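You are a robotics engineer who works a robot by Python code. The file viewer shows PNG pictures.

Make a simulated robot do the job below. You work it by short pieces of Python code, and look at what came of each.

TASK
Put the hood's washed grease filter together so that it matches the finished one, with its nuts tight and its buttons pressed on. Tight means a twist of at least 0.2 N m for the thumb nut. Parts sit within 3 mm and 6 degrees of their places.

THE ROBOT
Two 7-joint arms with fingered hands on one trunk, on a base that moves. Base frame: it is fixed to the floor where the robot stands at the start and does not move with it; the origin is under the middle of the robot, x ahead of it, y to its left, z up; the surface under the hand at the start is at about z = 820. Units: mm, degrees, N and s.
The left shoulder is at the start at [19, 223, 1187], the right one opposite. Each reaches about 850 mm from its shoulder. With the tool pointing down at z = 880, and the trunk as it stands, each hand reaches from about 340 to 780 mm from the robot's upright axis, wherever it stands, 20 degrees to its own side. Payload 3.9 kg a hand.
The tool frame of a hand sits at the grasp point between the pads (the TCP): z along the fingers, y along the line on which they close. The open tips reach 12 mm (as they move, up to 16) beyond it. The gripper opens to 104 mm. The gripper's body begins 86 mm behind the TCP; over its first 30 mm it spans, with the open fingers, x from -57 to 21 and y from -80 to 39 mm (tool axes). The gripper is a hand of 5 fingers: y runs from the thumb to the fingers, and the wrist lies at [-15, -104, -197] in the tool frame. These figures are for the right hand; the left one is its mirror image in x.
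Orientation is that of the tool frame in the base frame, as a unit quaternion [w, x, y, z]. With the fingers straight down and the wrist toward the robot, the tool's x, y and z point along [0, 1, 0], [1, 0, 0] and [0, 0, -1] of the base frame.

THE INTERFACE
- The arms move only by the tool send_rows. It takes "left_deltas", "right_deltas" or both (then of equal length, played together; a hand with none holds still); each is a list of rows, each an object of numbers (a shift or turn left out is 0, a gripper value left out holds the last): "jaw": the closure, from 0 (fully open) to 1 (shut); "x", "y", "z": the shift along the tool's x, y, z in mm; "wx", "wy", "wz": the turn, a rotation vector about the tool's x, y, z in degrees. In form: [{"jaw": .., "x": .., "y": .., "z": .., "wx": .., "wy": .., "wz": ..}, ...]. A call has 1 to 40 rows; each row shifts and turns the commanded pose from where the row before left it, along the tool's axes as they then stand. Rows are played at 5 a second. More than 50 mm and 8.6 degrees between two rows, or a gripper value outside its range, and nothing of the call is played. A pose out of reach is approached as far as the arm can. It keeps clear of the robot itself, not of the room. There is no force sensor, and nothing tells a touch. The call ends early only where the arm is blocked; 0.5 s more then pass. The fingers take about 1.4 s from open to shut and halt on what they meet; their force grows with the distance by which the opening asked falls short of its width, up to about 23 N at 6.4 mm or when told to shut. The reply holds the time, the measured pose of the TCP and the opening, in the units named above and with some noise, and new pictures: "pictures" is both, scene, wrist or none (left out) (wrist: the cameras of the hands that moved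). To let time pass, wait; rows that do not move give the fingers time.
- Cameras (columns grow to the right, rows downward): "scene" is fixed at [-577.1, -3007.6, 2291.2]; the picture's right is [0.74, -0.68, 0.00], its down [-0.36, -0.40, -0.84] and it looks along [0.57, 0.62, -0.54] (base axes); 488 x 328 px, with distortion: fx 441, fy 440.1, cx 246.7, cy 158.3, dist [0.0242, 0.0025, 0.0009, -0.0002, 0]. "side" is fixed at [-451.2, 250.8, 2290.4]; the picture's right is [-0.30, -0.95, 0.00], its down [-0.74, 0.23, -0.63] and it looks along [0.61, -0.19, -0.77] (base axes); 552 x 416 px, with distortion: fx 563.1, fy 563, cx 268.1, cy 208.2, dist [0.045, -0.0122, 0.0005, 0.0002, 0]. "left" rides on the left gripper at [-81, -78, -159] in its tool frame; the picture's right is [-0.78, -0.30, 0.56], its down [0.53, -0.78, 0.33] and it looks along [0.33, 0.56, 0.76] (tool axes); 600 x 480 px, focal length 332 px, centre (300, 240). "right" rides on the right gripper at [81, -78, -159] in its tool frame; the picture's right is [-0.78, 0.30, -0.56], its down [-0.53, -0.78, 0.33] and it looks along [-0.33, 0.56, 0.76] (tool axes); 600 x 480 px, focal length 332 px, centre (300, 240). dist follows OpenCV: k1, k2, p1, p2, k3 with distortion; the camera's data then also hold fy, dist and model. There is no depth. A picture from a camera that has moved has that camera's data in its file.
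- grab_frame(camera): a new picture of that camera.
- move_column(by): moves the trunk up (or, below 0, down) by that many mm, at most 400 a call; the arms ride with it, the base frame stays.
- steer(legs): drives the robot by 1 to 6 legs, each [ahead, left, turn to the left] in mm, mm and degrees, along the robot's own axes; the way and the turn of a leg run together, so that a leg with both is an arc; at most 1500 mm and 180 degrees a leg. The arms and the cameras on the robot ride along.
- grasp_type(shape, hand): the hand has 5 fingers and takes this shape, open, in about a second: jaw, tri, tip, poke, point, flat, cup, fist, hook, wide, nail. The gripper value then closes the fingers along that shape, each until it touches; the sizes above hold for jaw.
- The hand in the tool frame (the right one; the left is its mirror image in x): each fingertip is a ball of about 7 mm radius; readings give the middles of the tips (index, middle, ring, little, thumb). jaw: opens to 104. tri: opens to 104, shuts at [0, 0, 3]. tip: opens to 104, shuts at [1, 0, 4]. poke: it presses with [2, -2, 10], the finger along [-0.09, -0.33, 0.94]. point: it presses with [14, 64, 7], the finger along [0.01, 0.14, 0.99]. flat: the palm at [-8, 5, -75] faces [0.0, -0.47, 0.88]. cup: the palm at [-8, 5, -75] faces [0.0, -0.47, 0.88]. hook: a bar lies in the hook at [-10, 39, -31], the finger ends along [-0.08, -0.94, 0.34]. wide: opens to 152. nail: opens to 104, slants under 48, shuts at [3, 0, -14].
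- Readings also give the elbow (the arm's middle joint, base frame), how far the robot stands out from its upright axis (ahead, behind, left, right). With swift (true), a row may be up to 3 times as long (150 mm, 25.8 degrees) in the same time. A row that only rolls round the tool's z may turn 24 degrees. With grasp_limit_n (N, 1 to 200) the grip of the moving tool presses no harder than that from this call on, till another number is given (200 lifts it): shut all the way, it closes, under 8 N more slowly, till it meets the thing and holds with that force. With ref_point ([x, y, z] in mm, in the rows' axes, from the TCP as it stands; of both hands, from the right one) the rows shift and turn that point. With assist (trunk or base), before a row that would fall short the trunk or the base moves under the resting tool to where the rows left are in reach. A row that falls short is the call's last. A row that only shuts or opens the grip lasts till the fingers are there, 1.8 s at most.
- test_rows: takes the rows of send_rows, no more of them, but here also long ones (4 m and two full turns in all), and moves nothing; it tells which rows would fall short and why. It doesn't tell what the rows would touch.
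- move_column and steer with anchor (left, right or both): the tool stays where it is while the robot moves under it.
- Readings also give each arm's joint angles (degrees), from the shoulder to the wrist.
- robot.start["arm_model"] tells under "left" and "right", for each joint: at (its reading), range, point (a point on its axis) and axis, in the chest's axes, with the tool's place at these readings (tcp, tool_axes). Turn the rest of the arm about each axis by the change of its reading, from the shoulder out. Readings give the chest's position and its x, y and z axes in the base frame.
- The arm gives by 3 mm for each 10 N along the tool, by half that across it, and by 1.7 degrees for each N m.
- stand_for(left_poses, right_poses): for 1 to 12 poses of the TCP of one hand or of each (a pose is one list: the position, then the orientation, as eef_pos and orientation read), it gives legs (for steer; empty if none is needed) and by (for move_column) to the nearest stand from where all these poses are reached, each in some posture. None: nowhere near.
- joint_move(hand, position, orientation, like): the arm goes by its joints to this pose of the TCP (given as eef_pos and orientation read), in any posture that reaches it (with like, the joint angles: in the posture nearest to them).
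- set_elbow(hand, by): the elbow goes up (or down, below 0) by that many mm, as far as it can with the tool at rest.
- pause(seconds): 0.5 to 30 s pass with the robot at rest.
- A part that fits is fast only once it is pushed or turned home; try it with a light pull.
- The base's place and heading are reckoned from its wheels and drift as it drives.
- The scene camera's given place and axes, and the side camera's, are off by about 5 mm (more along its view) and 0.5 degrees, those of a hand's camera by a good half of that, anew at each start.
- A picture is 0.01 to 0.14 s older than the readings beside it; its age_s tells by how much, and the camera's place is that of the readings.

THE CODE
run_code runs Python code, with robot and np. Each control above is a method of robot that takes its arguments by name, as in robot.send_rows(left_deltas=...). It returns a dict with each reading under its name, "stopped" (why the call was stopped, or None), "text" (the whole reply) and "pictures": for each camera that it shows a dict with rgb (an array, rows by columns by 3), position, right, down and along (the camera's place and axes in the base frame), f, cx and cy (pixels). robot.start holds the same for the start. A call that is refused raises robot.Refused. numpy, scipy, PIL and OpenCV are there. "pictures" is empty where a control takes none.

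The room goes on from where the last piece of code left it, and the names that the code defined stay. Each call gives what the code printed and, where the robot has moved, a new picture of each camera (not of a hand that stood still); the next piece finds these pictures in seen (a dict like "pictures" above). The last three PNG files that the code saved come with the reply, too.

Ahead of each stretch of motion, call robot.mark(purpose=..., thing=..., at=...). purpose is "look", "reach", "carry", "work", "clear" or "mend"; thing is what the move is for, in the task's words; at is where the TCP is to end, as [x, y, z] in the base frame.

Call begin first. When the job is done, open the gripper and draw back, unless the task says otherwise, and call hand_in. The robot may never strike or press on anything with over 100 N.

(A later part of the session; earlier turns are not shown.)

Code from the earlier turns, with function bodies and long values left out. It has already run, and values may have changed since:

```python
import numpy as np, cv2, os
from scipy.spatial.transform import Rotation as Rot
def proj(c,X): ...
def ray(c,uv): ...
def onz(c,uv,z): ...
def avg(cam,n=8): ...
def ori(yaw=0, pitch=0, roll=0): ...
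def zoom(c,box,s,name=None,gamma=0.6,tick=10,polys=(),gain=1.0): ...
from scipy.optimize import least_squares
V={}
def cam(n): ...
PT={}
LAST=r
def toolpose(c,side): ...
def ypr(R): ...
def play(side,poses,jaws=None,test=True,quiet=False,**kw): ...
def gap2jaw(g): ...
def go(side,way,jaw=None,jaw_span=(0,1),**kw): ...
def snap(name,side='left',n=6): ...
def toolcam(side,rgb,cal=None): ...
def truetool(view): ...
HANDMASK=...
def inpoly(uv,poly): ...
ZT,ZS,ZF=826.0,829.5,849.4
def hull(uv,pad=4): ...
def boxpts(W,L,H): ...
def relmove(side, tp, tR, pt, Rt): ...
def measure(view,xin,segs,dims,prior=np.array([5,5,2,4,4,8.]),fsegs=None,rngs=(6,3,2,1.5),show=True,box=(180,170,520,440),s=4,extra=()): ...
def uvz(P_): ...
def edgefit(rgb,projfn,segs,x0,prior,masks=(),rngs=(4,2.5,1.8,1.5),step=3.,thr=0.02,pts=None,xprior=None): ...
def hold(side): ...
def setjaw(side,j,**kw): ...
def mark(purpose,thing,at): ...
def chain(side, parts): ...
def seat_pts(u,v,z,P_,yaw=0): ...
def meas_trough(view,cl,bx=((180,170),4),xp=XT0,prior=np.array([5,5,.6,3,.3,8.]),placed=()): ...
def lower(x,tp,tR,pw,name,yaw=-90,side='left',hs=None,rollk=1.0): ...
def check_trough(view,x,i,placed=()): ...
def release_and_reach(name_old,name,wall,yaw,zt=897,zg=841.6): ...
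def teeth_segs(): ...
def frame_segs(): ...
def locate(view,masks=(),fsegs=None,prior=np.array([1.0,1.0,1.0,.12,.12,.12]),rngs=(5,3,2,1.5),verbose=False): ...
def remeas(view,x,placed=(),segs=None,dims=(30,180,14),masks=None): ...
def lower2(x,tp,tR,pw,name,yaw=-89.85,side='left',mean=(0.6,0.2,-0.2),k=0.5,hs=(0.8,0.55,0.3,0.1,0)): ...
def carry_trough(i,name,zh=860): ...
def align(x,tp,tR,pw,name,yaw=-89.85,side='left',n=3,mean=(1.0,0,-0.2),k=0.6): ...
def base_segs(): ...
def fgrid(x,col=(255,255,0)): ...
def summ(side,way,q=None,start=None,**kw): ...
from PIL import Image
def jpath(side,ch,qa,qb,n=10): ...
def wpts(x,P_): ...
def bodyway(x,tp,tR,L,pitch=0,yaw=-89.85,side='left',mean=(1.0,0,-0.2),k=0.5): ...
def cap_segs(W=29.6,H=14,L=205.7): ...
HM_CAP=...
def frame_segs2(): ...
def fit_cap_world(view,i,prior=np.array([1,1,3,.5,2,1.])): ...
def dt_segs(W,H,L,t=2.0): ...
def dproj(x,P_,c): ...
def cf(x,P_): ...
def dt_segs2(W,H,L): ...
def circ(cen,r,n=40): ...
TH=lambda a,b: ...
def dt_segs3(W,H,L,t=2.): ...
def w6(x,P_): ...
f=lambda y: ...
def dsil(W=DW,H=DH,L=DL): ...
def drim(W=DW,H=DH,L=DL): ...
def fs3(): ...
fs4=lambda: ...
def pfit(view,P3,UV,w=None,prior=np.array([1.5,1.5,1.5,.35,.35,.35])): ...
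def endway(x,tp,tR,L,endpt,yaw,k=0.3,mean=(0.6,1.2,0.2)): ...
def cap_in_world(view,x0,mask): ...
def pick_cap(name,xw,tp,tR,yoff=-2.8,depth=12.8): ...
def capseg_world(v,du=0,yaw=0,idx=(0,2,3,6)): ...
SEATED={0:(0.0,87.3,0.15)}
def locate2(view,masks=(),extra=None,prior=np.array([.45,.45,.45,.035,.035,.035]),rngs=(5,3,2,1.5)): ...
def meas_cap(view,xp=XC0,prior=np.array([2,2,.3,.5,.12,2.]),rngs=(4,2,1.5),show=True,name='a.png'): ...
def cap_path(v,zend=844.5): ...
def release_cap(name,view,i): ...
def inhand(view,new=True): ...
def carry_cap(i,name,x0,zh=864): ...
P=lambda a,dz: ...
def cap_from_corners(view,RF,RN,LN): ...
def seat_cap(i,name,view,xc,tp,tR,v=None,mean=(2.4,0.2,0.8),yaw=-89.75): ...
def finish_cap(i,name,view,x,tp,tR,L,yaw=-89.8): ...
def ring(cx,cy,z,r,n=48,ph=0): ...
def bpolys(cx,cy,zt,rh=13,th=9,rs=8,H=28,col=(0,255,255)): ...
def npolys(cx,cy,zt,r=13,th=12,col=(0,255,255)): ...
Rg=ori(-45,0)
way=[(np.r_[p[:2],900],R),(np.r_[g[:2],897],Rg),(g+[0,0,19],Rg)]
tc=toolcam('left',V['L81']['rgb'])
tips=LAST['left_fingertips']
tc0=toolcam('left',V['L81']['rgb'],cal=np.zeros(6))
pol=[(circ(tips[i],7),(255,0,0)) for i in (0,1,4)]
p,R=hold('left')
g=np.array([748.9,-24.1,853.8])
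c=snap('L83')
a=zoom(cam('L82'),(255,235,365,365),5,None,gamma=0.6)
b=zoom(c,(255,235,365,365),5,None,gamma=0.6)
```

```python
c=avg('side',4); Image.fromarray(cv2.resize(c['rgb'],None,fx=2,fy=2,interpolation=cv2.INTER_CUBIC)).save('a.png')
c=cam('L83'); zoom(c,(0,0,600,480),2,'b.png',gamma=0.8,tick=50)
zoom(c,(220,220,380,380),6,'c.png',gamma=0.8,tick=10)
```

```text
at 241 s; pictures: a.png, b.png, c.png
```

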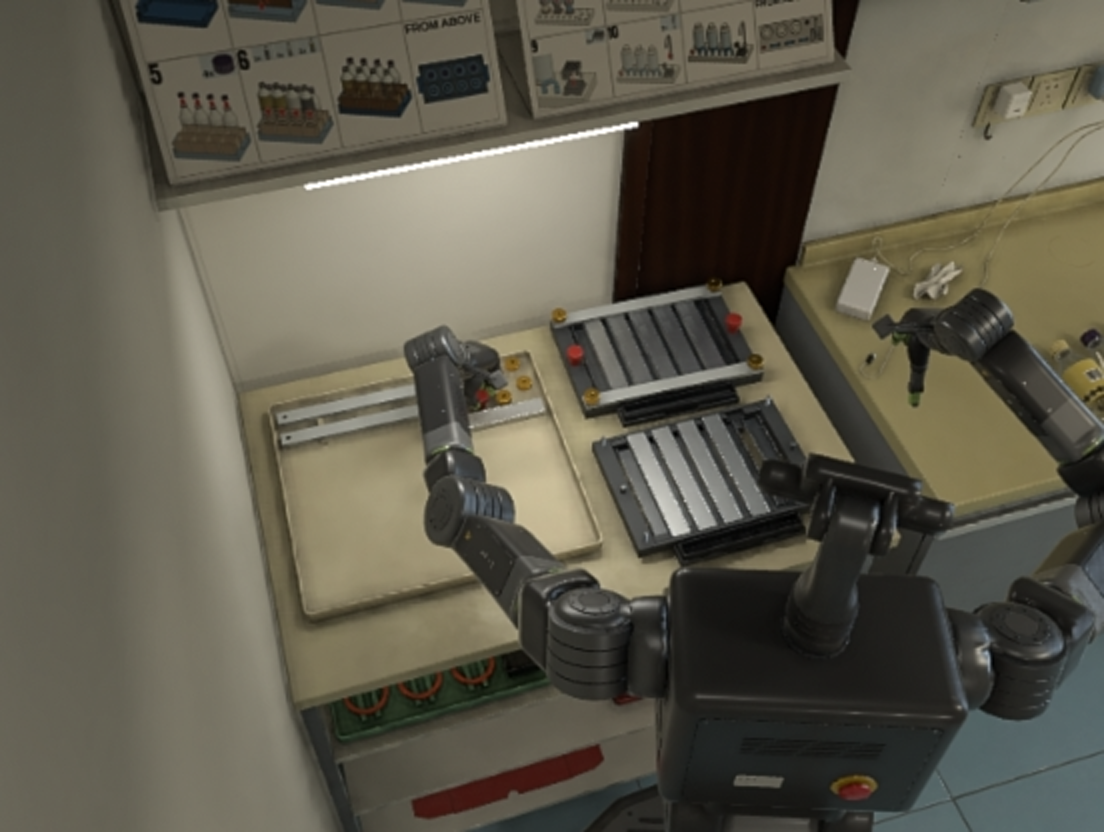

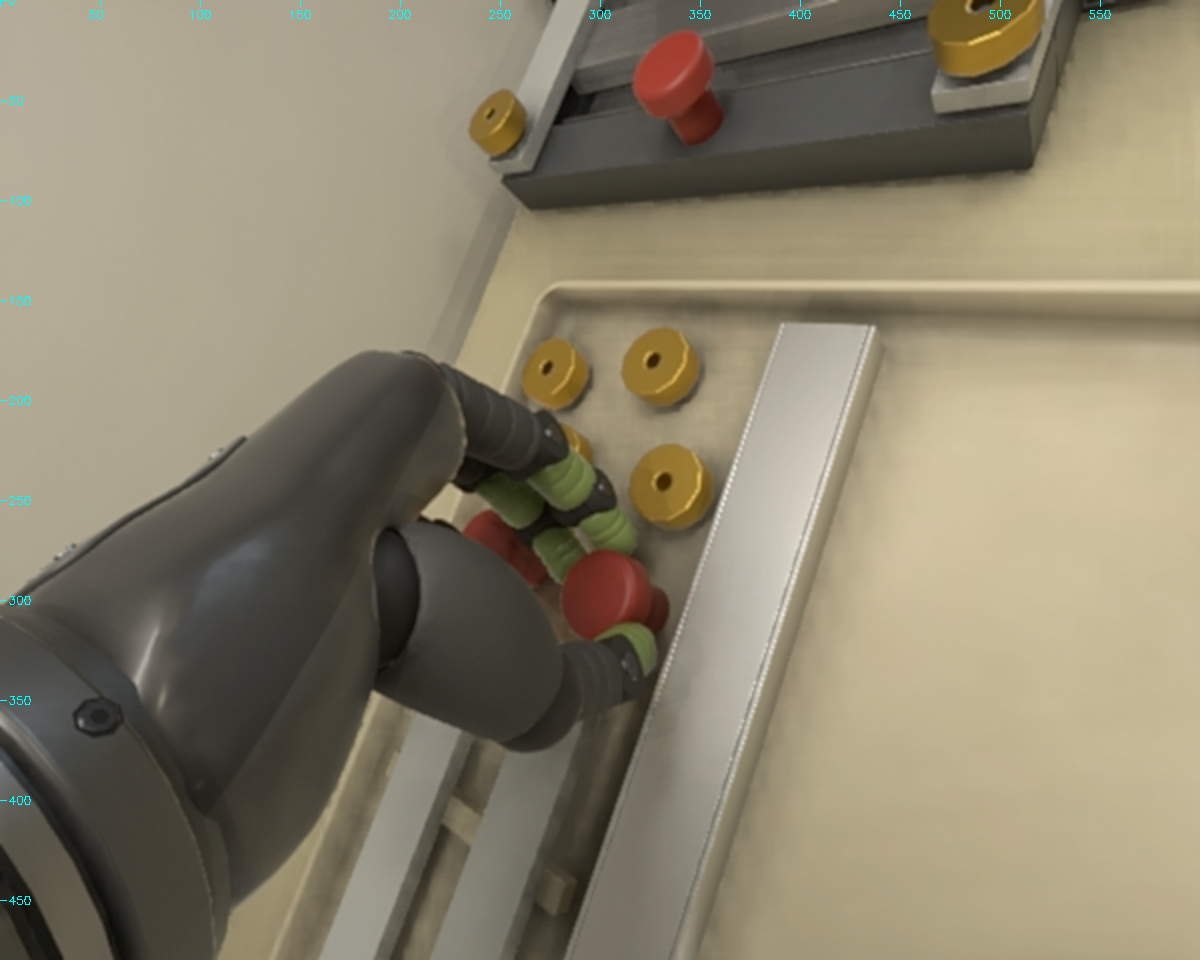

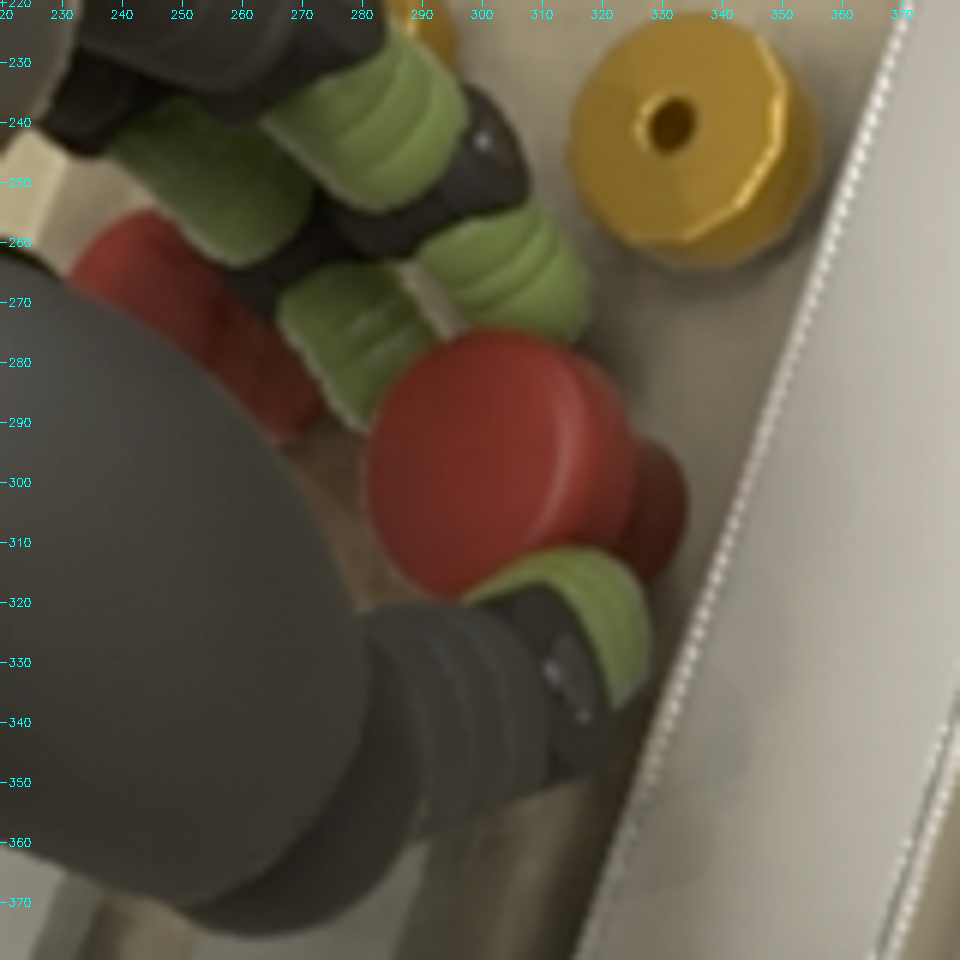

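```python
from scipy.spatial import ConvexHull
from scipy import ndimage as ndi
def sdpoly(Pn,poly):
    # signed distance (positive inside) to a convex polygon
    h=ConvexHull(poly); e=h.equations
    return -(Pn@e[:,:2].T+e[:,2]).max(1)
def redness(rgb):
    f=rgb.astype(float); return (f[...,0]-1.35*f[...,1])/(f[...,0]+f[...,1]+20)
def contour(Mf,thr,box,s=6,seed=None):
    x0,y0,x1,y1=box; sub=cv2.resize(Mf[y0:y1,x0:x1].astype(np.float32),None,fx=s,fy=s,interpolation=cv2.INTER_CUBIC)
    m=(sub>thr).astype(np.uint8); n,lab=cv2.connectedComponents(m)
    if seed is not None: m=(lab==lab[int((seed[1]-y0+.5)*s),int((seed[0]-x0+.5)*s)]).astype(np.uint8)
    cs,_=cv2.findContours(m,cv2.RETR_EXTERNAL,cv2.CHAIN_APPROX_NONE); cpt=max(cs,key=len)[:,0,:].astype(float)
    return ((cpt+.5)/s-.5+[x0,y0])[::s]
def btn_rings(x,rh=14,th=8,rs=8,H=28,sgn=1):
    # x: top centre (3), tilt (2, deg); sgn=1: axis along +z (tool), -1: base frame
    Rm=Rot.from_rotvec(np.radians([x[3],x[4],0])).as_matrix()
    f=lambda r,z:ring(0,0,sgn*z,r,40)@Rm.T+x[:3]
    return [f(rh-1,0),f(rh,1),f(rh,th-1),f(rh-1,th)],[f(rs,th),f(rs,H)]
def fit_btn(c,box,seed,excl,x0,prior,thr=0.1,sgn=1,name='a.png',**kw):
    Pn=contour(redness(c['rgb']),thr,box,seed=seed)
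    for m in excl: Pn=Pn[~inpoly(Pn,np.array(m,float))]
    def res(x):
        h,s_=btn_rings(x,sgn=sgn,**kw)
        return np.maximum(sdpoly(Pn,proj(c,np.vstack(h))),sdpoly(Pn,proj(c,np.vstack(s_))))
    s=least_squares(lambda x:np.r_[res(x)/0.5/3,(x-x0)/prior],x0,loss='soft_l1'); x=s.x
    h,s_=btn_rings(x,sgn=sgn,**kw)
    im=zoom(c,box,8,None,gamma=0.7,polys=[(h[0],(0,255,255)),(h[2],(0,255,255)),(s_[1],(255,255,0))])
    for p in Pn: cv2.circle(im,tuple(np.round((p-box[:2]+.5)*8-.5).astype(int)),1,(0,0,255),-1)
    Image.fromarray(im).save(name)
    Rm=Rot.from_rotvec(np.radians([x[3],x[4],0])).as_matrix(); bot=x[:3]+Rm@[0,0,sgn*kw.get('H',28)]
    print('button',x.round(2),'bottom',bot.round(2),'rms',res(x).std().round(2),'mean',res(x).mean().round(2)); return x,bot
tc=toolcam('left',V['L83']['rgb'])
TH_EX=[(294,322),(300,314),(310,308),(320,308),(329,316),(329,330),(294,330)]
xb,bb=fit_btn(tc,(260,255,360,345),(297,297),[TH_EX],np.array([2,-2.5,-2.7,0,0]),np.array([3,3,.7,4,4]))
```

```text
button [ 3.69  0.06 -3.52  1.76 -0.84] bottom [ 3.28 -0.8  24.46] rms 0.48 mean -0.14
at 241 s; pictures: a.png
```

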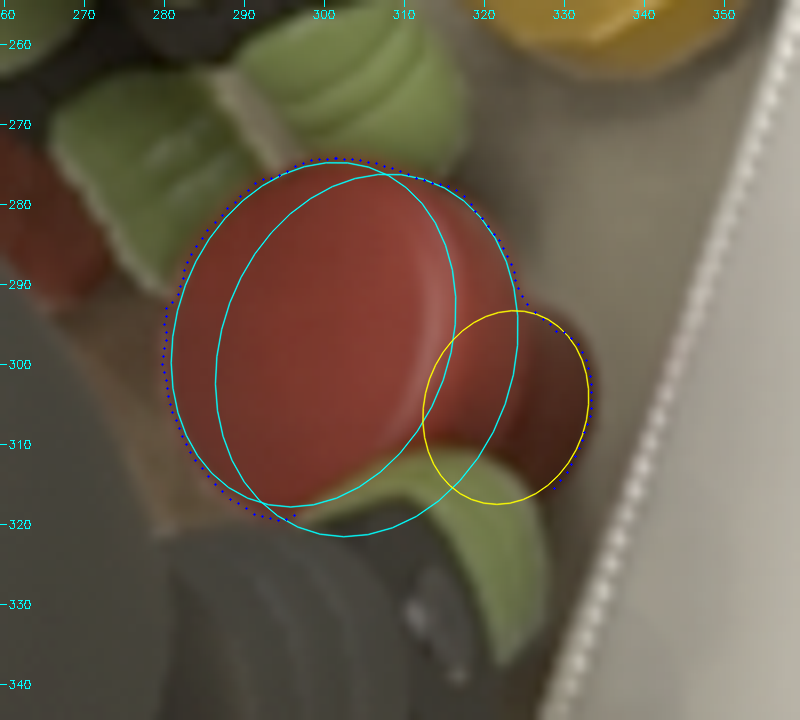

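```python
PEG={'L':np.array([497.1,-187.0,863.4]),'R':np.array([496.6,-477.9,863.4])}
p,R=hold('left')
pt=PEG['L']+[0,0,10]-R@bb+[2.2,0.5,0.5]
way=[(np.r_[p[:2],903],R),(np.r_[pt[:2],903],R),(pt,R)]
summ('left',way)
mark('carry','red button',pt)
r=go('left',way,v0=5,acc=7,v1=5,vmax=38,blend=[20,4])
c=snap('L84'); zoom(c,(0,0,600,480),2,'b.png',gamma=0.7,tick=50)
tc=toolcam('left',V['L84']['rgb'])
xb2,bb2=fit_btn(tc,(260,255,360,345),(297,297),[TH_EX],xb,np.array([3,3,.4,4,4]))
```

```text
rows 11 max y 144.0 end [299. 129. 959.] clear wall,table,chest [166.  44. 124.] jm 30.0 err 0.0 [ 33.  34. -30. 114.  39. -84.  16.]
t 245.0 stop None | cmd [ 497.6 -189.4  898.4] [-45.   0.   0.] | cam-tcp [ 495.8 -190.   897.7] [-4.511e+01  3.200e-01  4.000e-02] | read [496.4, -190.0, 896.6] gap 20.3
   q [33.7, 34.9, -30.4, 114.3, 40.0, -83.4, 16.6] elbow [299.7, 133.0, 961.6] chest z 1186.0 tips [[-8.8, 14.9, 2.5], [9.9, 16.0, 4.2], [24.3, -4.1, -65.7], [37.1, -5.7, -70.2], [0.5, -18.9, 3.0]]
   !! left joints allow a turn about the tool's z of [200.0, -60.0]
button [ 4.18  0.17 -3.53  2.32 -4.07] bottom [ 2.2  -0.96 24.38] rms 0.83 mean 0.04
at 245 s; pictures: scene, left, side, b.png, a.png
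```

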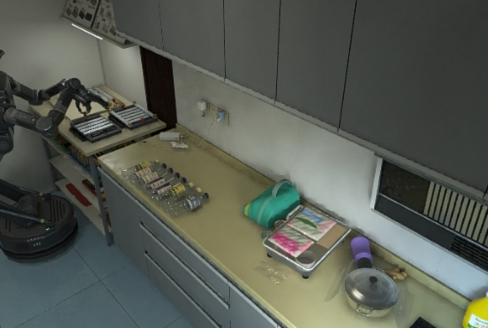

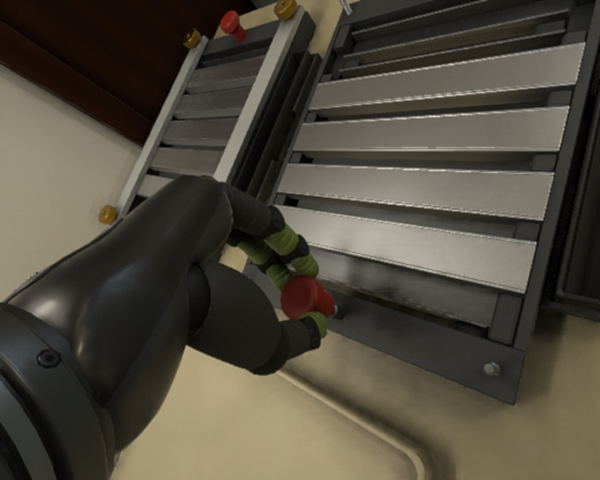

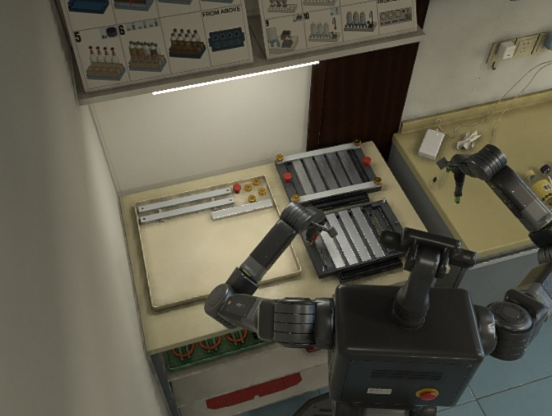

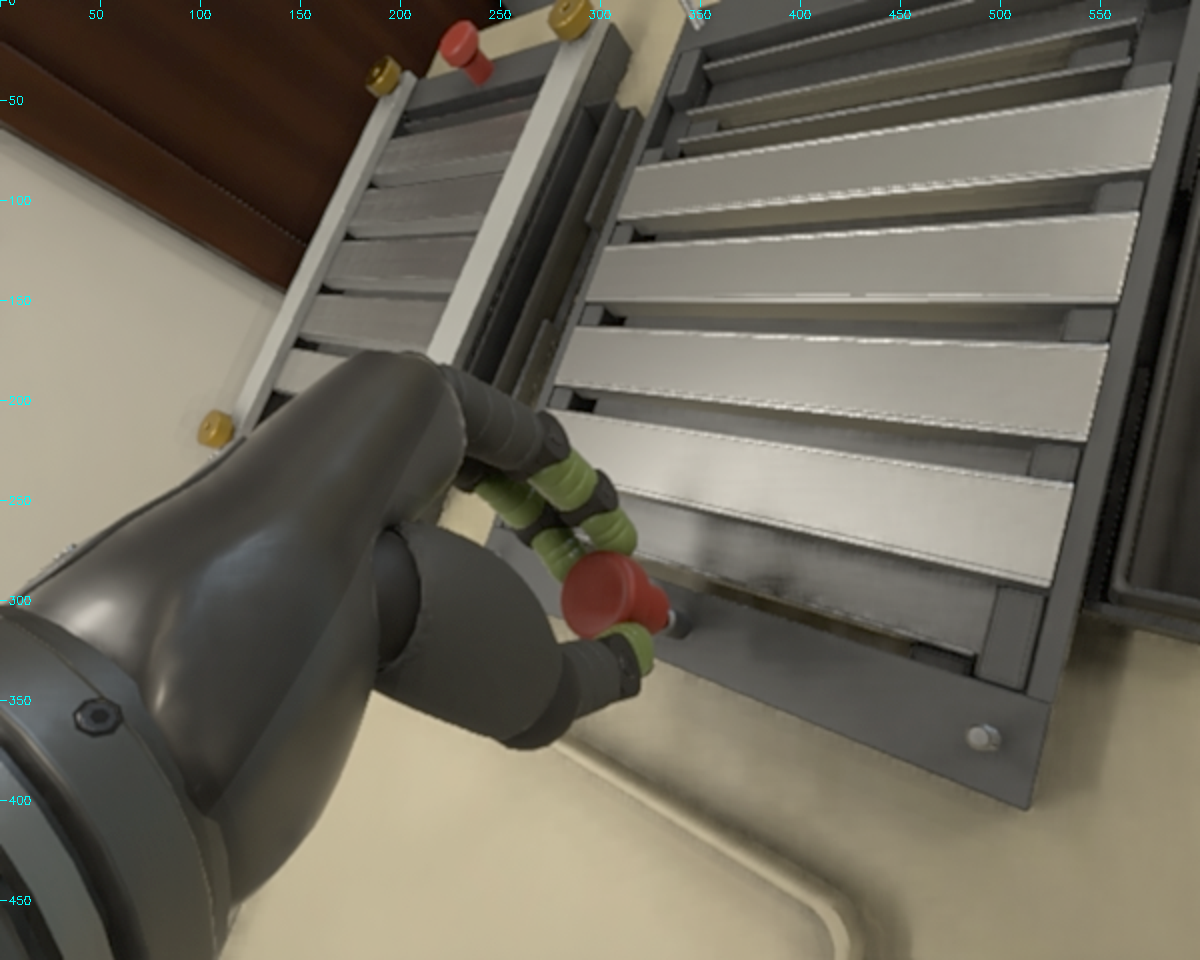

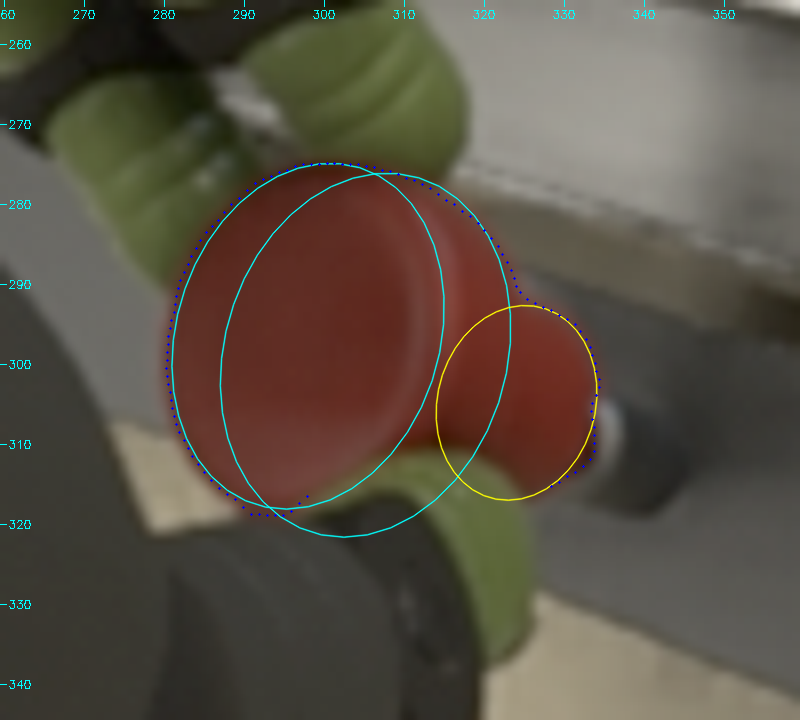

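```python
print(SEATED)
SE_ALL=dict(SEATED)
HANDMASK['left']=HM_CAP
for k in list(SEATED): pass
SEATED.clear(); SEATED.update({0:SE_ALL.get(0,(0,87.6,0)),1:SE_ALL.get(1,(0,43.6,0)),2:SE_ALL.get(2,(0,-0.4,0)),3:SE_ALL.get(3,(0,-44.4,0))})
bm=np.array([(275,270),(330,270),(350,300),(350,325),(275,330)],float)
tp,tR=locate2('L84',[bm]); c=cam('L84')
STUD={'FL':np.array([594.9,-187.1,870.8]),'FR':np.array([593.8,-478.1,870.8]),'NL':np.array([400.5,-187.3,870.8]),'NR':np.array([399.4,-478.3,870.8])}
pol=[(np.array(s_),(0,255,0)) for s_ in locate2.fs]
for k,s_ in STUD.items(): pol+=[(ring(*s_,3),(0,255,255)),(ring(s_[0],s_[1],ZF,3),(0,255,255))]
zoom(c,(200,0,600,440),2.5,'a.png',gamma=0.7,tick=50,polys=pol)
g=PEG['L']
zoom(c,(300,280,360,335),14,'b.png',gamma=0.5,tick=5,polys=[(ring(*g,4.5),(0,255,255)),(ring(g[0],g[1],ZF,4.5),(0,255,0))])
g=STUD['NL']
zoom(c,(470,350,515,390),14,'c.png',gamma=0.6,tick=5,polys=[(ring(*g,2.5),(0,255,255)),(ring(g[0],g[1],ZF,2.5),(0,255,0))])
for b_ in (bb,bb2): print('bottom in world',(tp+tR@b_).round(2))
```

```text
{2: (np.float64(-0.12728219685578682), np.float64(-0.7145106038432318), np.float64(0.17181996570711766)), 3: (np.float64(-0.4124126461839012), np.float64(-45.36533372217926), np.float64(0.01509037127344342))}
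cam [-3.1  -0.97  0.28 -0.19 -0.55 -0.1 ] [-0.04, -0.37, -0.18, None, None, 0.76, -1.17, None, -0.38, 0.43, None, 0.78, -0.5, -0.29, 0.85, 0.28, 0.12, -0.01, -0.03, 0.15] 
 tool [ 497.3 -191.1  898.7] [-45.48   0.5   -0.39] cmd-true [ 0.2  1.7 -0.4]
bottom in world [ 498.85 -188.17  874.25]
bottom in world [ 497.97 -188.82  874.34]
at 245 s; pictures: a.png, b.png, c.png
```

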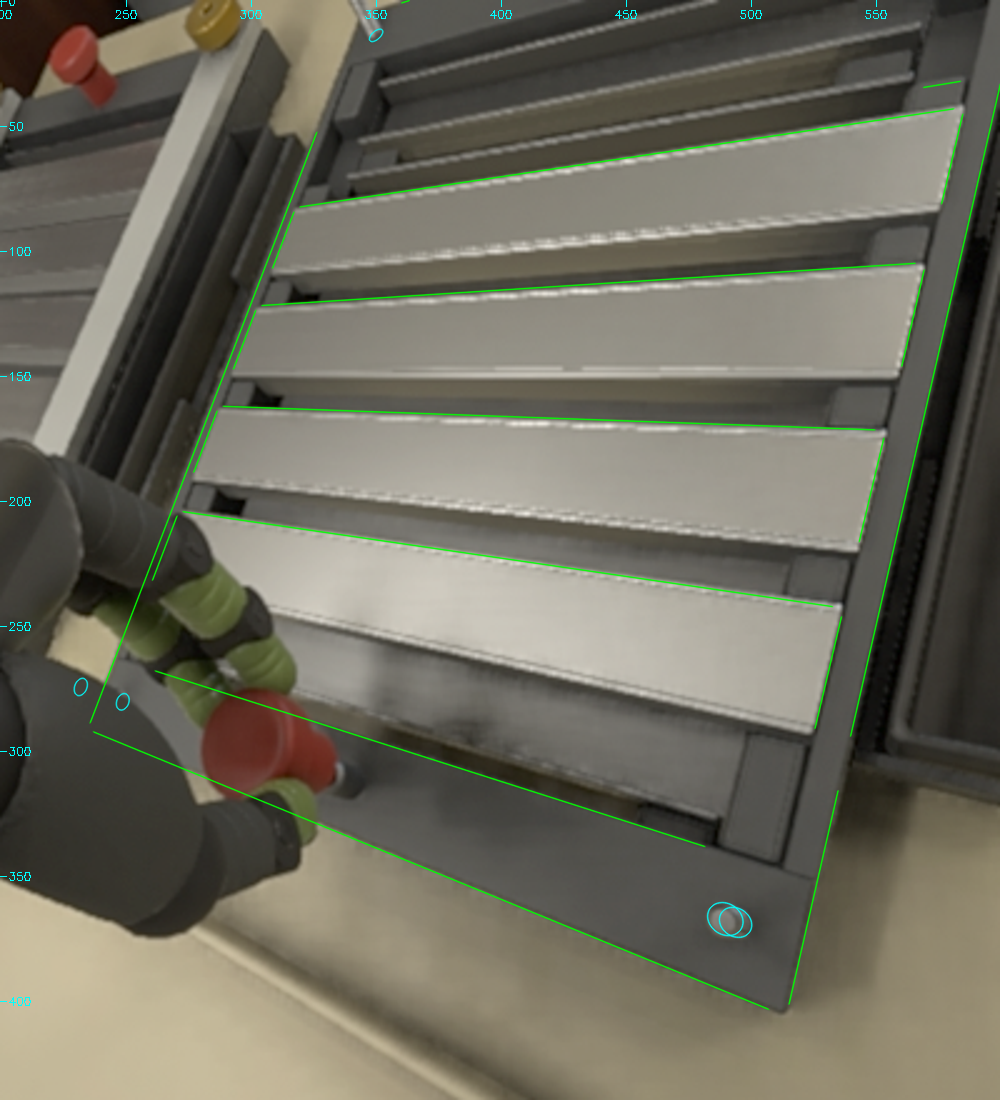

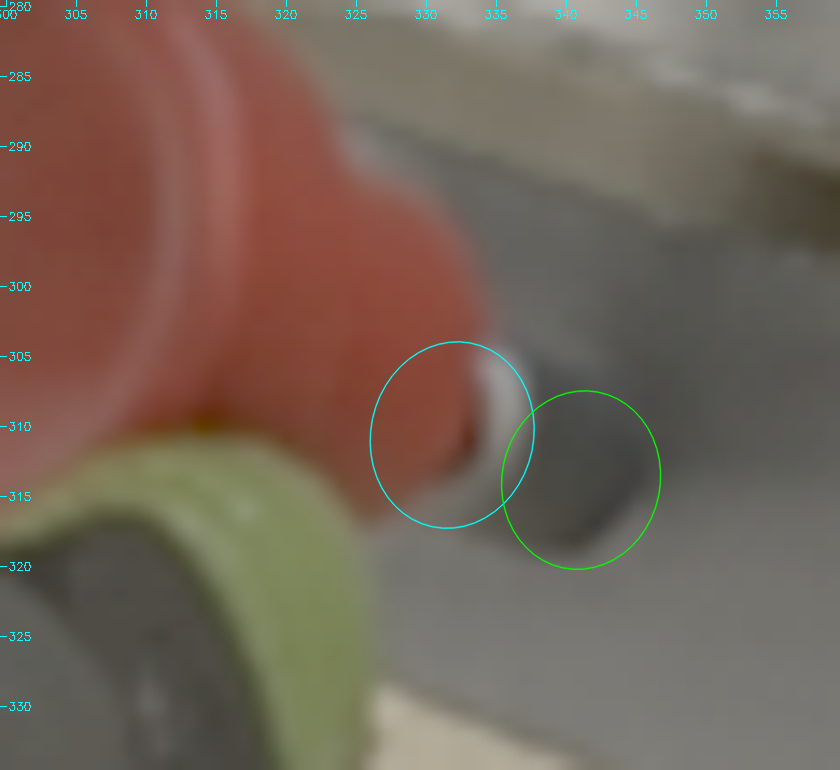

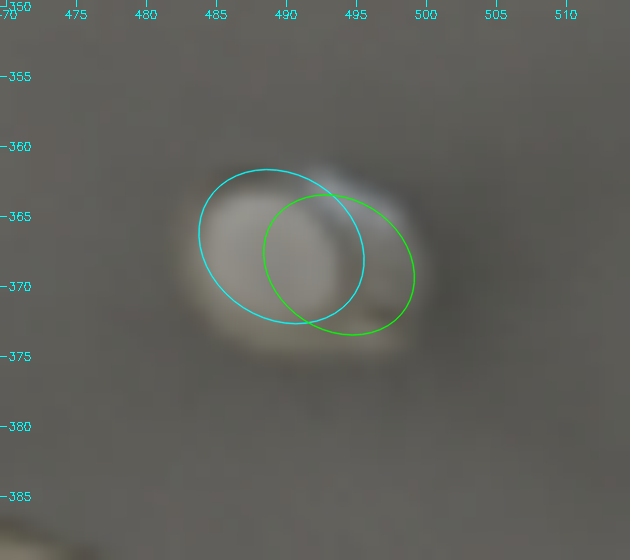

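```python
tc=toolcam('left',V['L84']['rgb'])
for z in (33.8,34.5,35.3): print('peg',onz(tc,(331.4,310.3),z).round(2))
for z in (24.3,24.8,25.3): print('stem',onz(tc,(323.3,304.9),z).round(2))
# colour-difference outline (less biased than the ratio)
def redness(rgb):
    f=rgb.astype(float); return (f[...,0]-1.15*f[...,1])/100
Mf=redness(tc['rgb']); print(Mf[305,315:342].round(2)); print(Mf[268:300,300].round(2)); print(Mf[298,272:290].round(2))
xb2,bb2=fit_btn(tc,(260,255,360,345),(297,297),[TH_EX],np.r_[xb[:2],-3.3,0,0],np.array([3,3,.3,4,4]),thr=0.24)
print(np.round(ypr(tR),2), (tR@[0,0,1]).round(4))
```

```text
peg [ 2.56 -3.1  33.8 ]
peg [ 2.85 -2.82 34.5 ]
peg [ 3.19 -2.49 35.3 ]
stem [ 2.59 -0.91 24.3 ]
stem [ 2.8  -0.69 24.8 ]
stem [ 3.02 -0.47 25.3 ]
[ 0.42  0.43  0.43  0.42  0.43  0.44  0.45  0.45  0.46  0.47  0.48  0.49
  0.5   0.51  0.5   0.5   0.49  0.46  0.34  0.15 -0.02 -0.08 -0.07 -0.06
 -0.04 -0.06 -0.06]
[-0.13 -0.13 -0.11 -0.1  -0.09 -0.07  0.01  0.13  0.24  0.3   0.31  0.31
  0.34  0.35  0.36  0.36  0.36  0.37  0.37  0.38  0.38  0.38  0.37  0.38
  0.39  0.39  0.39  0.39  0.38  0.39  0.38  0.38]
[-0.1  -0.09 -0.1  -0.1  -0.1  -0.11 -0.07 -0.01  0.14  0.28  0.34  0.35
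  0.35  0.35  0.36  0.35  0.36  0.37]
button [ 4.   -0.56 -3.2  -0.02 -2.75] bottom [ 2.65 -0.55 24.76] rms 0.97 mean 0.27
[-45.48   0.5   -0.39] [-0.0109  0.0014 -0.9999]
at 245 s; pictures: a.png
```

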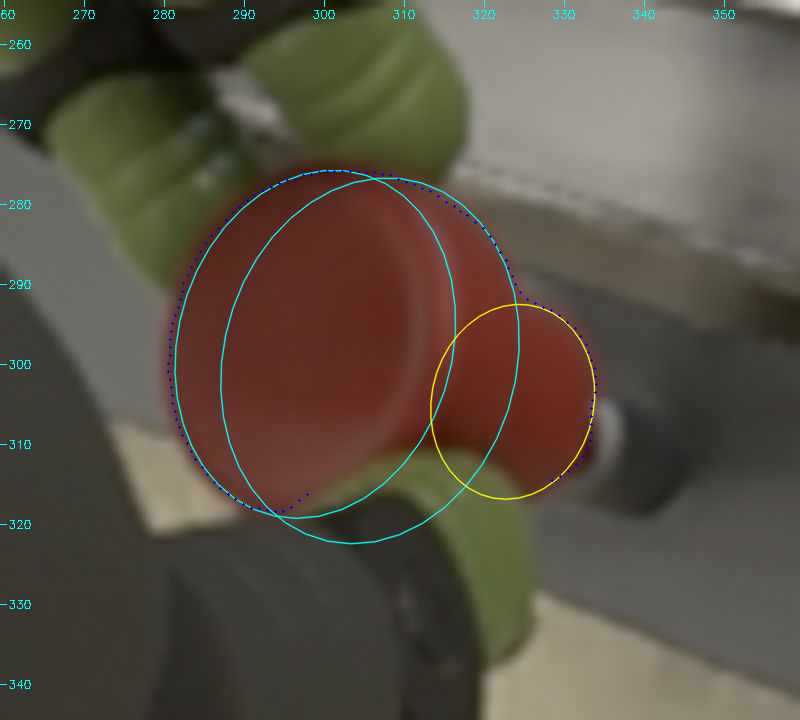

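```python
p,R=hold('left'); d=np.array([-1.45,1.8,0])
ps=[(p+d*0.8+[0,0,-3],R),(p+d+[0,0,-6],R),(p+d+[0,0,-8.5],R),(p+d+[0,0,-10.5],R),(p+d+[0,0,-12.5],R),(p+d+[0,0,-14.5],R)]
mark('carry','red button',ps[-1][0]); r=play('left',ps)
c=snap('L85'); tc=toolcam('left',V['L85']['rgb'])
xb3,bb3=fit_btn(tc,(260,255,360,345),(297,297),[TH_EX],xb2,np.array([3,3,.6,4,4]),thr=0.2)
zoom(c,(260,255,360,345),9,'b.png',gamma=0.5,tick=10)
```

```text
t 246.6 stop None | cmd [ 496.1 -187.6  883.9] [-45.   0.   0.] | cam-tcp [ 495.8 -187.4  885.5] [-45.1    0.24   0.  ] | read [495.7, -188.1, 883.5] gap 20.3
   q [32.0, 35.1, -30.7, 113.8, 39.1, -81.4, 16.1] elbow [296.6, 136.5, 957.5] chest z 1186.1 tips [[-8.8, 14.9, 2.5], [9.9, 16.0, 4.2], [24.3, -4.1, -65.7], [37.1, -5.7, -70.2], [0.5, -18.9, 3.0]]
   !! left joints allow a turn about the tool's z of [200.0, -60.0]
button [ 4.29 -0.13 -3.16  0.18 -3.23] bottom [ 2.71 -0.22 24.8 ] rms 1.0 mean 0.11
at 247 s; pictures: scene, left, side, a.png, b.png
```

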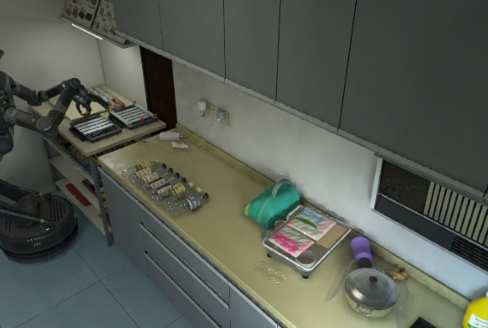

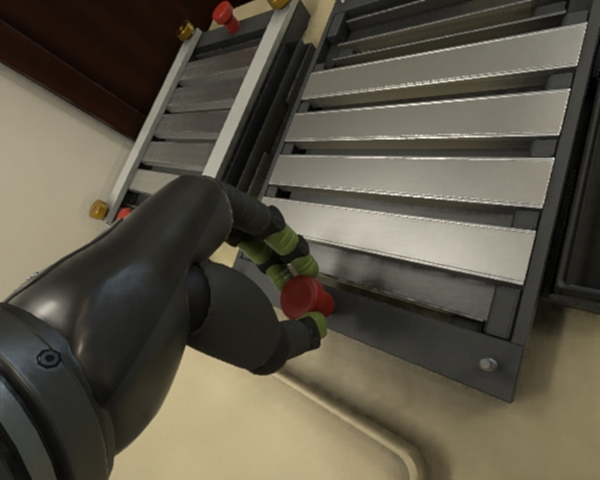

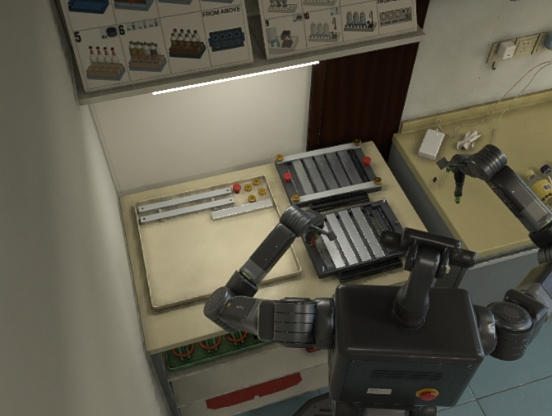

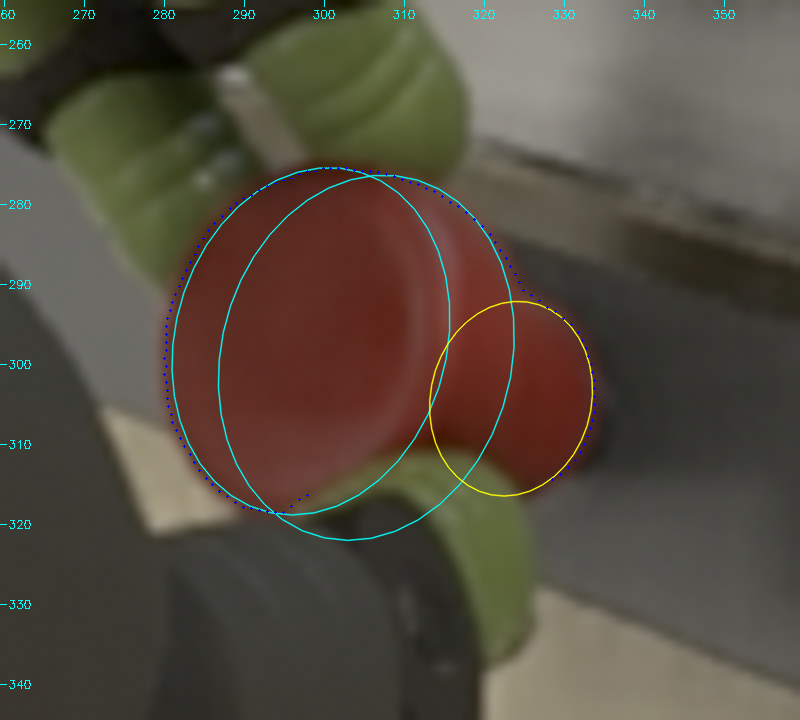

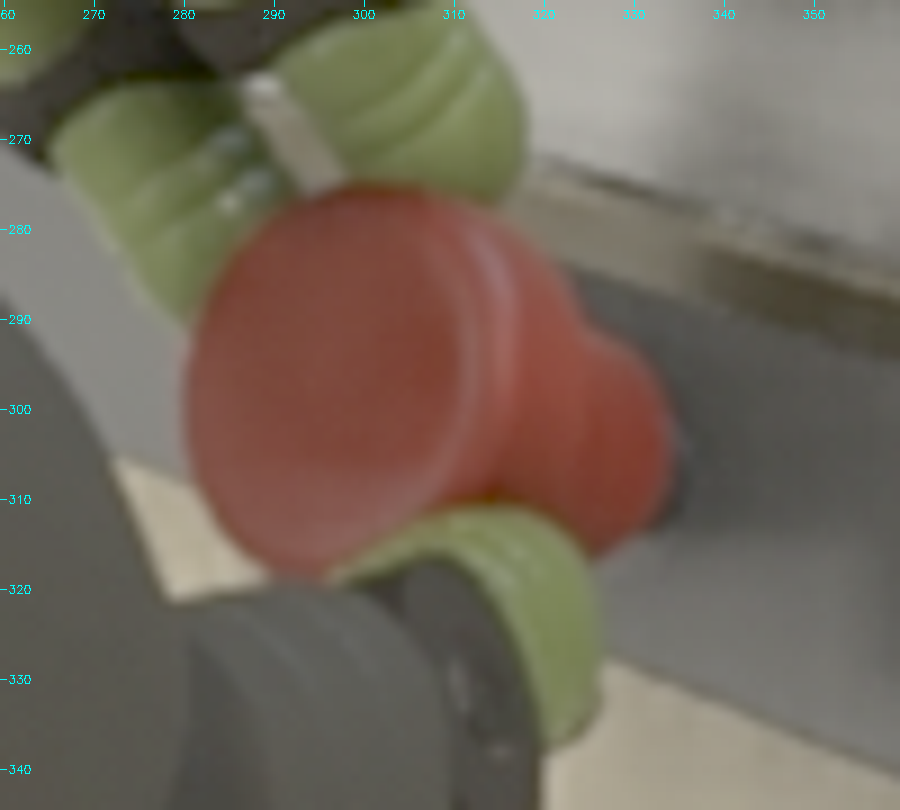

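```python
tp,tR=locate2('L85',[bm]); print('bottom',(tp+tR@bb3).round(2))
print([ (toolpose(robot.grab_frame(camera='left')['pictures']['left'],'left')[0]).round(1).tolist() for i in range(4)])
r=robot.grab_frame(camera='left'); print({k:v for k,v in r.items() if k not in('pictures',)})
```

```text
cam [-1.46 -1.45  0.89 -0.18 -0.53 -0.11] [-0.08, -0.38, -0.14, None, None, 0.53, -1.13, None, -0.39, 0.38, None, 0.78, -0.61, -0.37, 0.82, 0.25, 0.05, -0.12, -0.06, 0.16] 
 tool [ 496.6 -189.5  885.3] [-45.46   0.42  -0.41] cmd-true [-0.5  2.  -1.4]
bottom [ 498.09 -187.48  860.47]
[[495.8, -187.4, 885.5], [495.8, -187.4, 885.5], [495.8, -187.4, 885.5], [495.8, -187.4, 885.5]]
{'stopped': None, 'text': 'taken', 'taken': ''}
at 247 s; pictures: none, as the robot has not moved
```

```python
p,R=hold('left')
ps=[(p+[0.2,0,-d],R) for d in (2.5,5.5,8.5,11,13,14.5)]
mark('work','red button',ps[-1][0]); r=play('left',ps,[1.0]*len(ps),grasp_limit_n=200)
c=snap('L86'); tc=toolcam('left',V['L86']['rgb'])
tp,tR=locate2('L86',[bm])
xb4,bb4=fit_btn(tc,(250,245,360,345),(297,297),[TH_EX],xb3,np.array([.7,.7,5,3,3]),thr=0.2)
print('bottom',(tp+tR@bb4).round(2))
zoom(c,(250,245,360,345),9,'b.png',gamma=0.5,tick=10)
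```

```text
t 248.2 stop None | cmd [ 496.3 -187.6  869.4] [-45.   0.   0.] | cam-tcp [ 495.2 -189.4  871.8] [-45.3   -0.14   0.22] | read [495.3, -188.9, 870.9] gap 18.3
   q [30.6, 35.1, -31.0, 113.0, 38.0, -79.1, 15.6] elbow [285.8, 136.8, 955.5] chest z 1185.0 tips [[-7.2, 13.6, 3.8], [8.0, 15.9, 2.9], [24.3, -4.1, -65.7], [37.1, -5.7, -70.2], [0.8, -18.6, 2.1]]
   !! left joints allow a turn about the tool's z of [190.0, -90.0]
cam [-3.14 -1.49 -0.8  -0.03 -0.52 -0.05] [-0.08, -0.27, -0.09, None, None, 0.3, -1.17, None, -0.52, 0.24, None, 0.77, -0.76, -0.26, 0.76, 0.15, 0.09, -0.05, -0.14, 0.11] 
 tool [ 496.  -190.3  873.7] [-45.52   0.13  -0.17] cmd-true [ 0.3  2.7 -4.4]
button [ 4.83  0.61 -2.35  0.69 -2.76] bottom [ 3.48  0.28 25.61] rms 1.97 mean 0.57
bottom [ 498.59 -188.03  848.12]
at 248 s; pictures: scene, left, side, a.png, b.png
```

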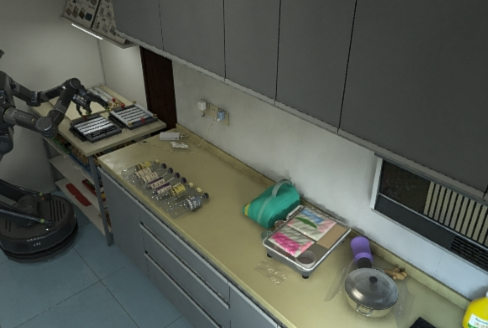

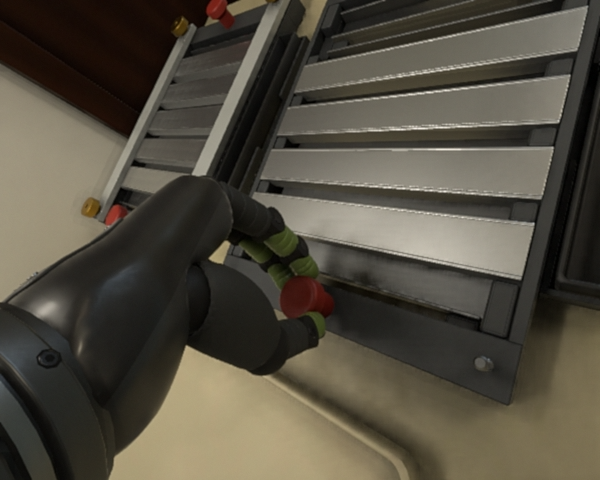

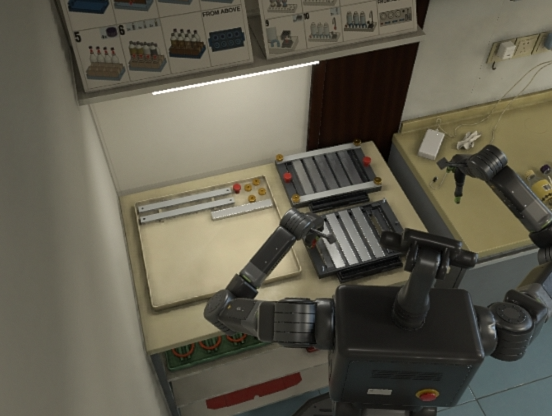

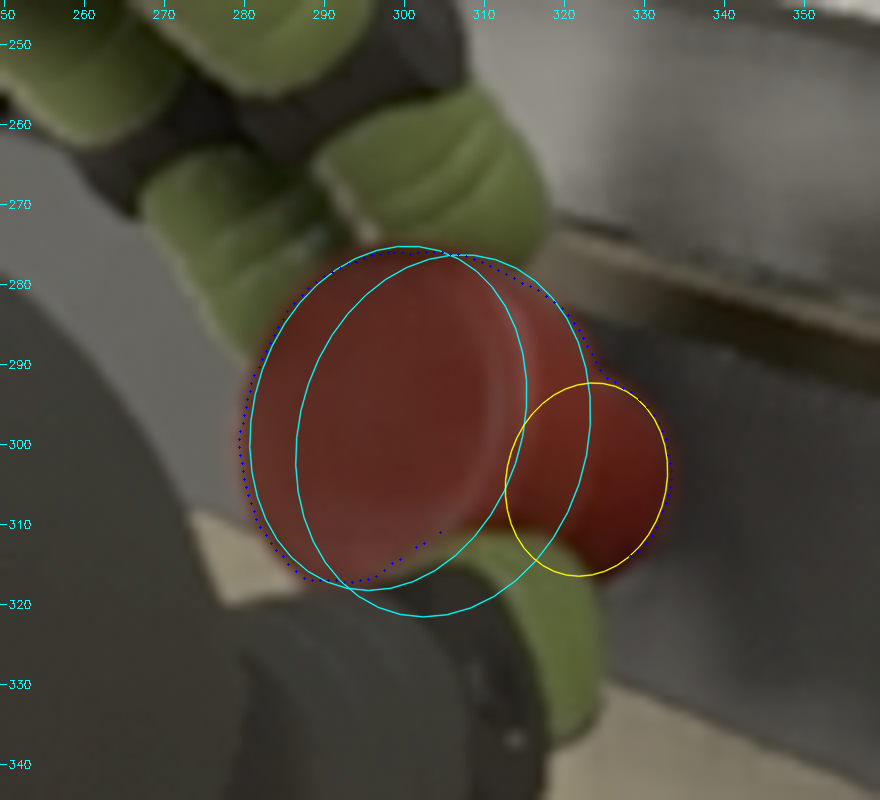

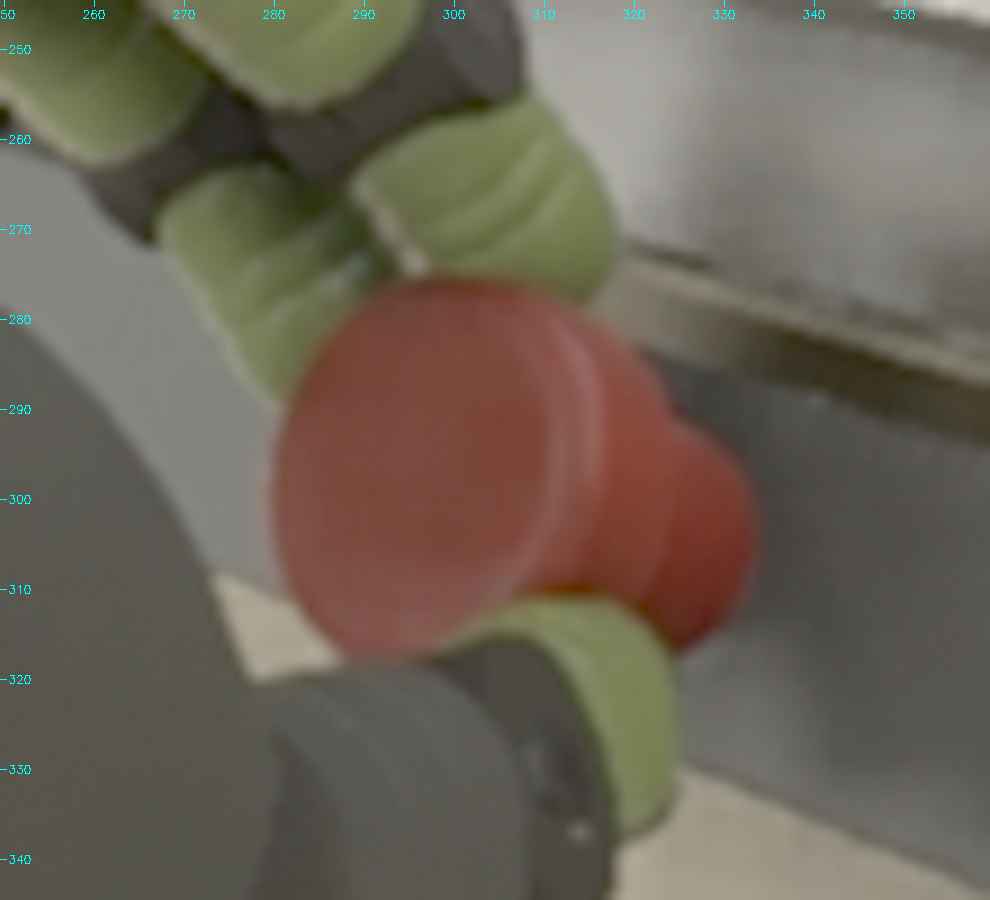

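```python
p,R=hold('left')
ps=[(p+[0,0,-d],R) for d in (2,4,5.5)]
mark('work','red button',ps[-1][0]); r=play('left',ps)
c=snap('L87'); tc=toolcam('left',V['L87']['rgb'])
tp,tR=locate2('L87',[bm])
TH_EX2=[(288,322),(297,311),(310,306),(320,308),(329,316),(329,330),(288,330)]
for v in ('L85','L86','L87'):
    c=cam(v); x_,b_=fit_btn(c,(250,245,360,345),(297,297),[TH_EX2],np.array([498.2,-187.6,878,0,0]),np.array([.2,.5,10,.5,.5]),thr=0.2,sgn=-1)
zoom(c,(250,245,360,345),9,'b.png',gamma=0.5,tick=10)
```

```text
t 249.2 stop None | cmd [ 496.3 -187.6  863.9] [-45.   0.   0.] | cam-tcp [ 495.8 -189.4  872.8] [-45.15  -0.44   0.3 ] | read [495.5, -189.2, 870.6] gap 18.2
   q [30.4, 35.1, -31.0, 113.0, 37.8, -78.7, 15.6] elbow [288.7, 138.4, 951.6] chest z 1186.0 tips [[-7.2, 13.6, 3.8], [7.9, 17.0, 2.8], [24.3, -4.1, -65.7], [37.1, -5.7, -70.2], [0.8, -18.6, 2.1]]
   !! left joints allow a turn about the tool's z of [190.0, -70.0]
cam [-2.19 -0.79  0.1  -0.14 -0.61 -0.09] [-0.09, -0.26, -0.07, None, None, 0.27, -1.2, None, -0.46, 0.24, None, 0.73, -0.76, -0.4, 0.77, 0.17, 0.07, -0.09, -0.14, 0.09] 
 tool [ 496.3 -190.5  873.3] [-45.5   -0.19  -0.16] cmd-true [ 0.   2.9 -9.4]
button [ 4.9815e+02 -1.8645e+02  8.8930e+02 -9.9000e-01  4.9000e-01] bottom [ 497.91 -186.93  861.31] rms 0.73 mean -0.18
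button [ 4.9817e+02 -1.8700e+02  8.7734e+02 -1.1800e+00  2.3000e-01] bottom [ 498.06 -187.58  849.34] rms 0.81 mean -0.06
button [ 4.9818e+02 -1.8721e+02  8.7770e+02 -6.5000e-01  2.0000e-01] bottom [ 498.08 -187.53  849.7 ] rms 0.76 mean -0.04
at 249 s; pictures: scene, side, a.png, b.png
```

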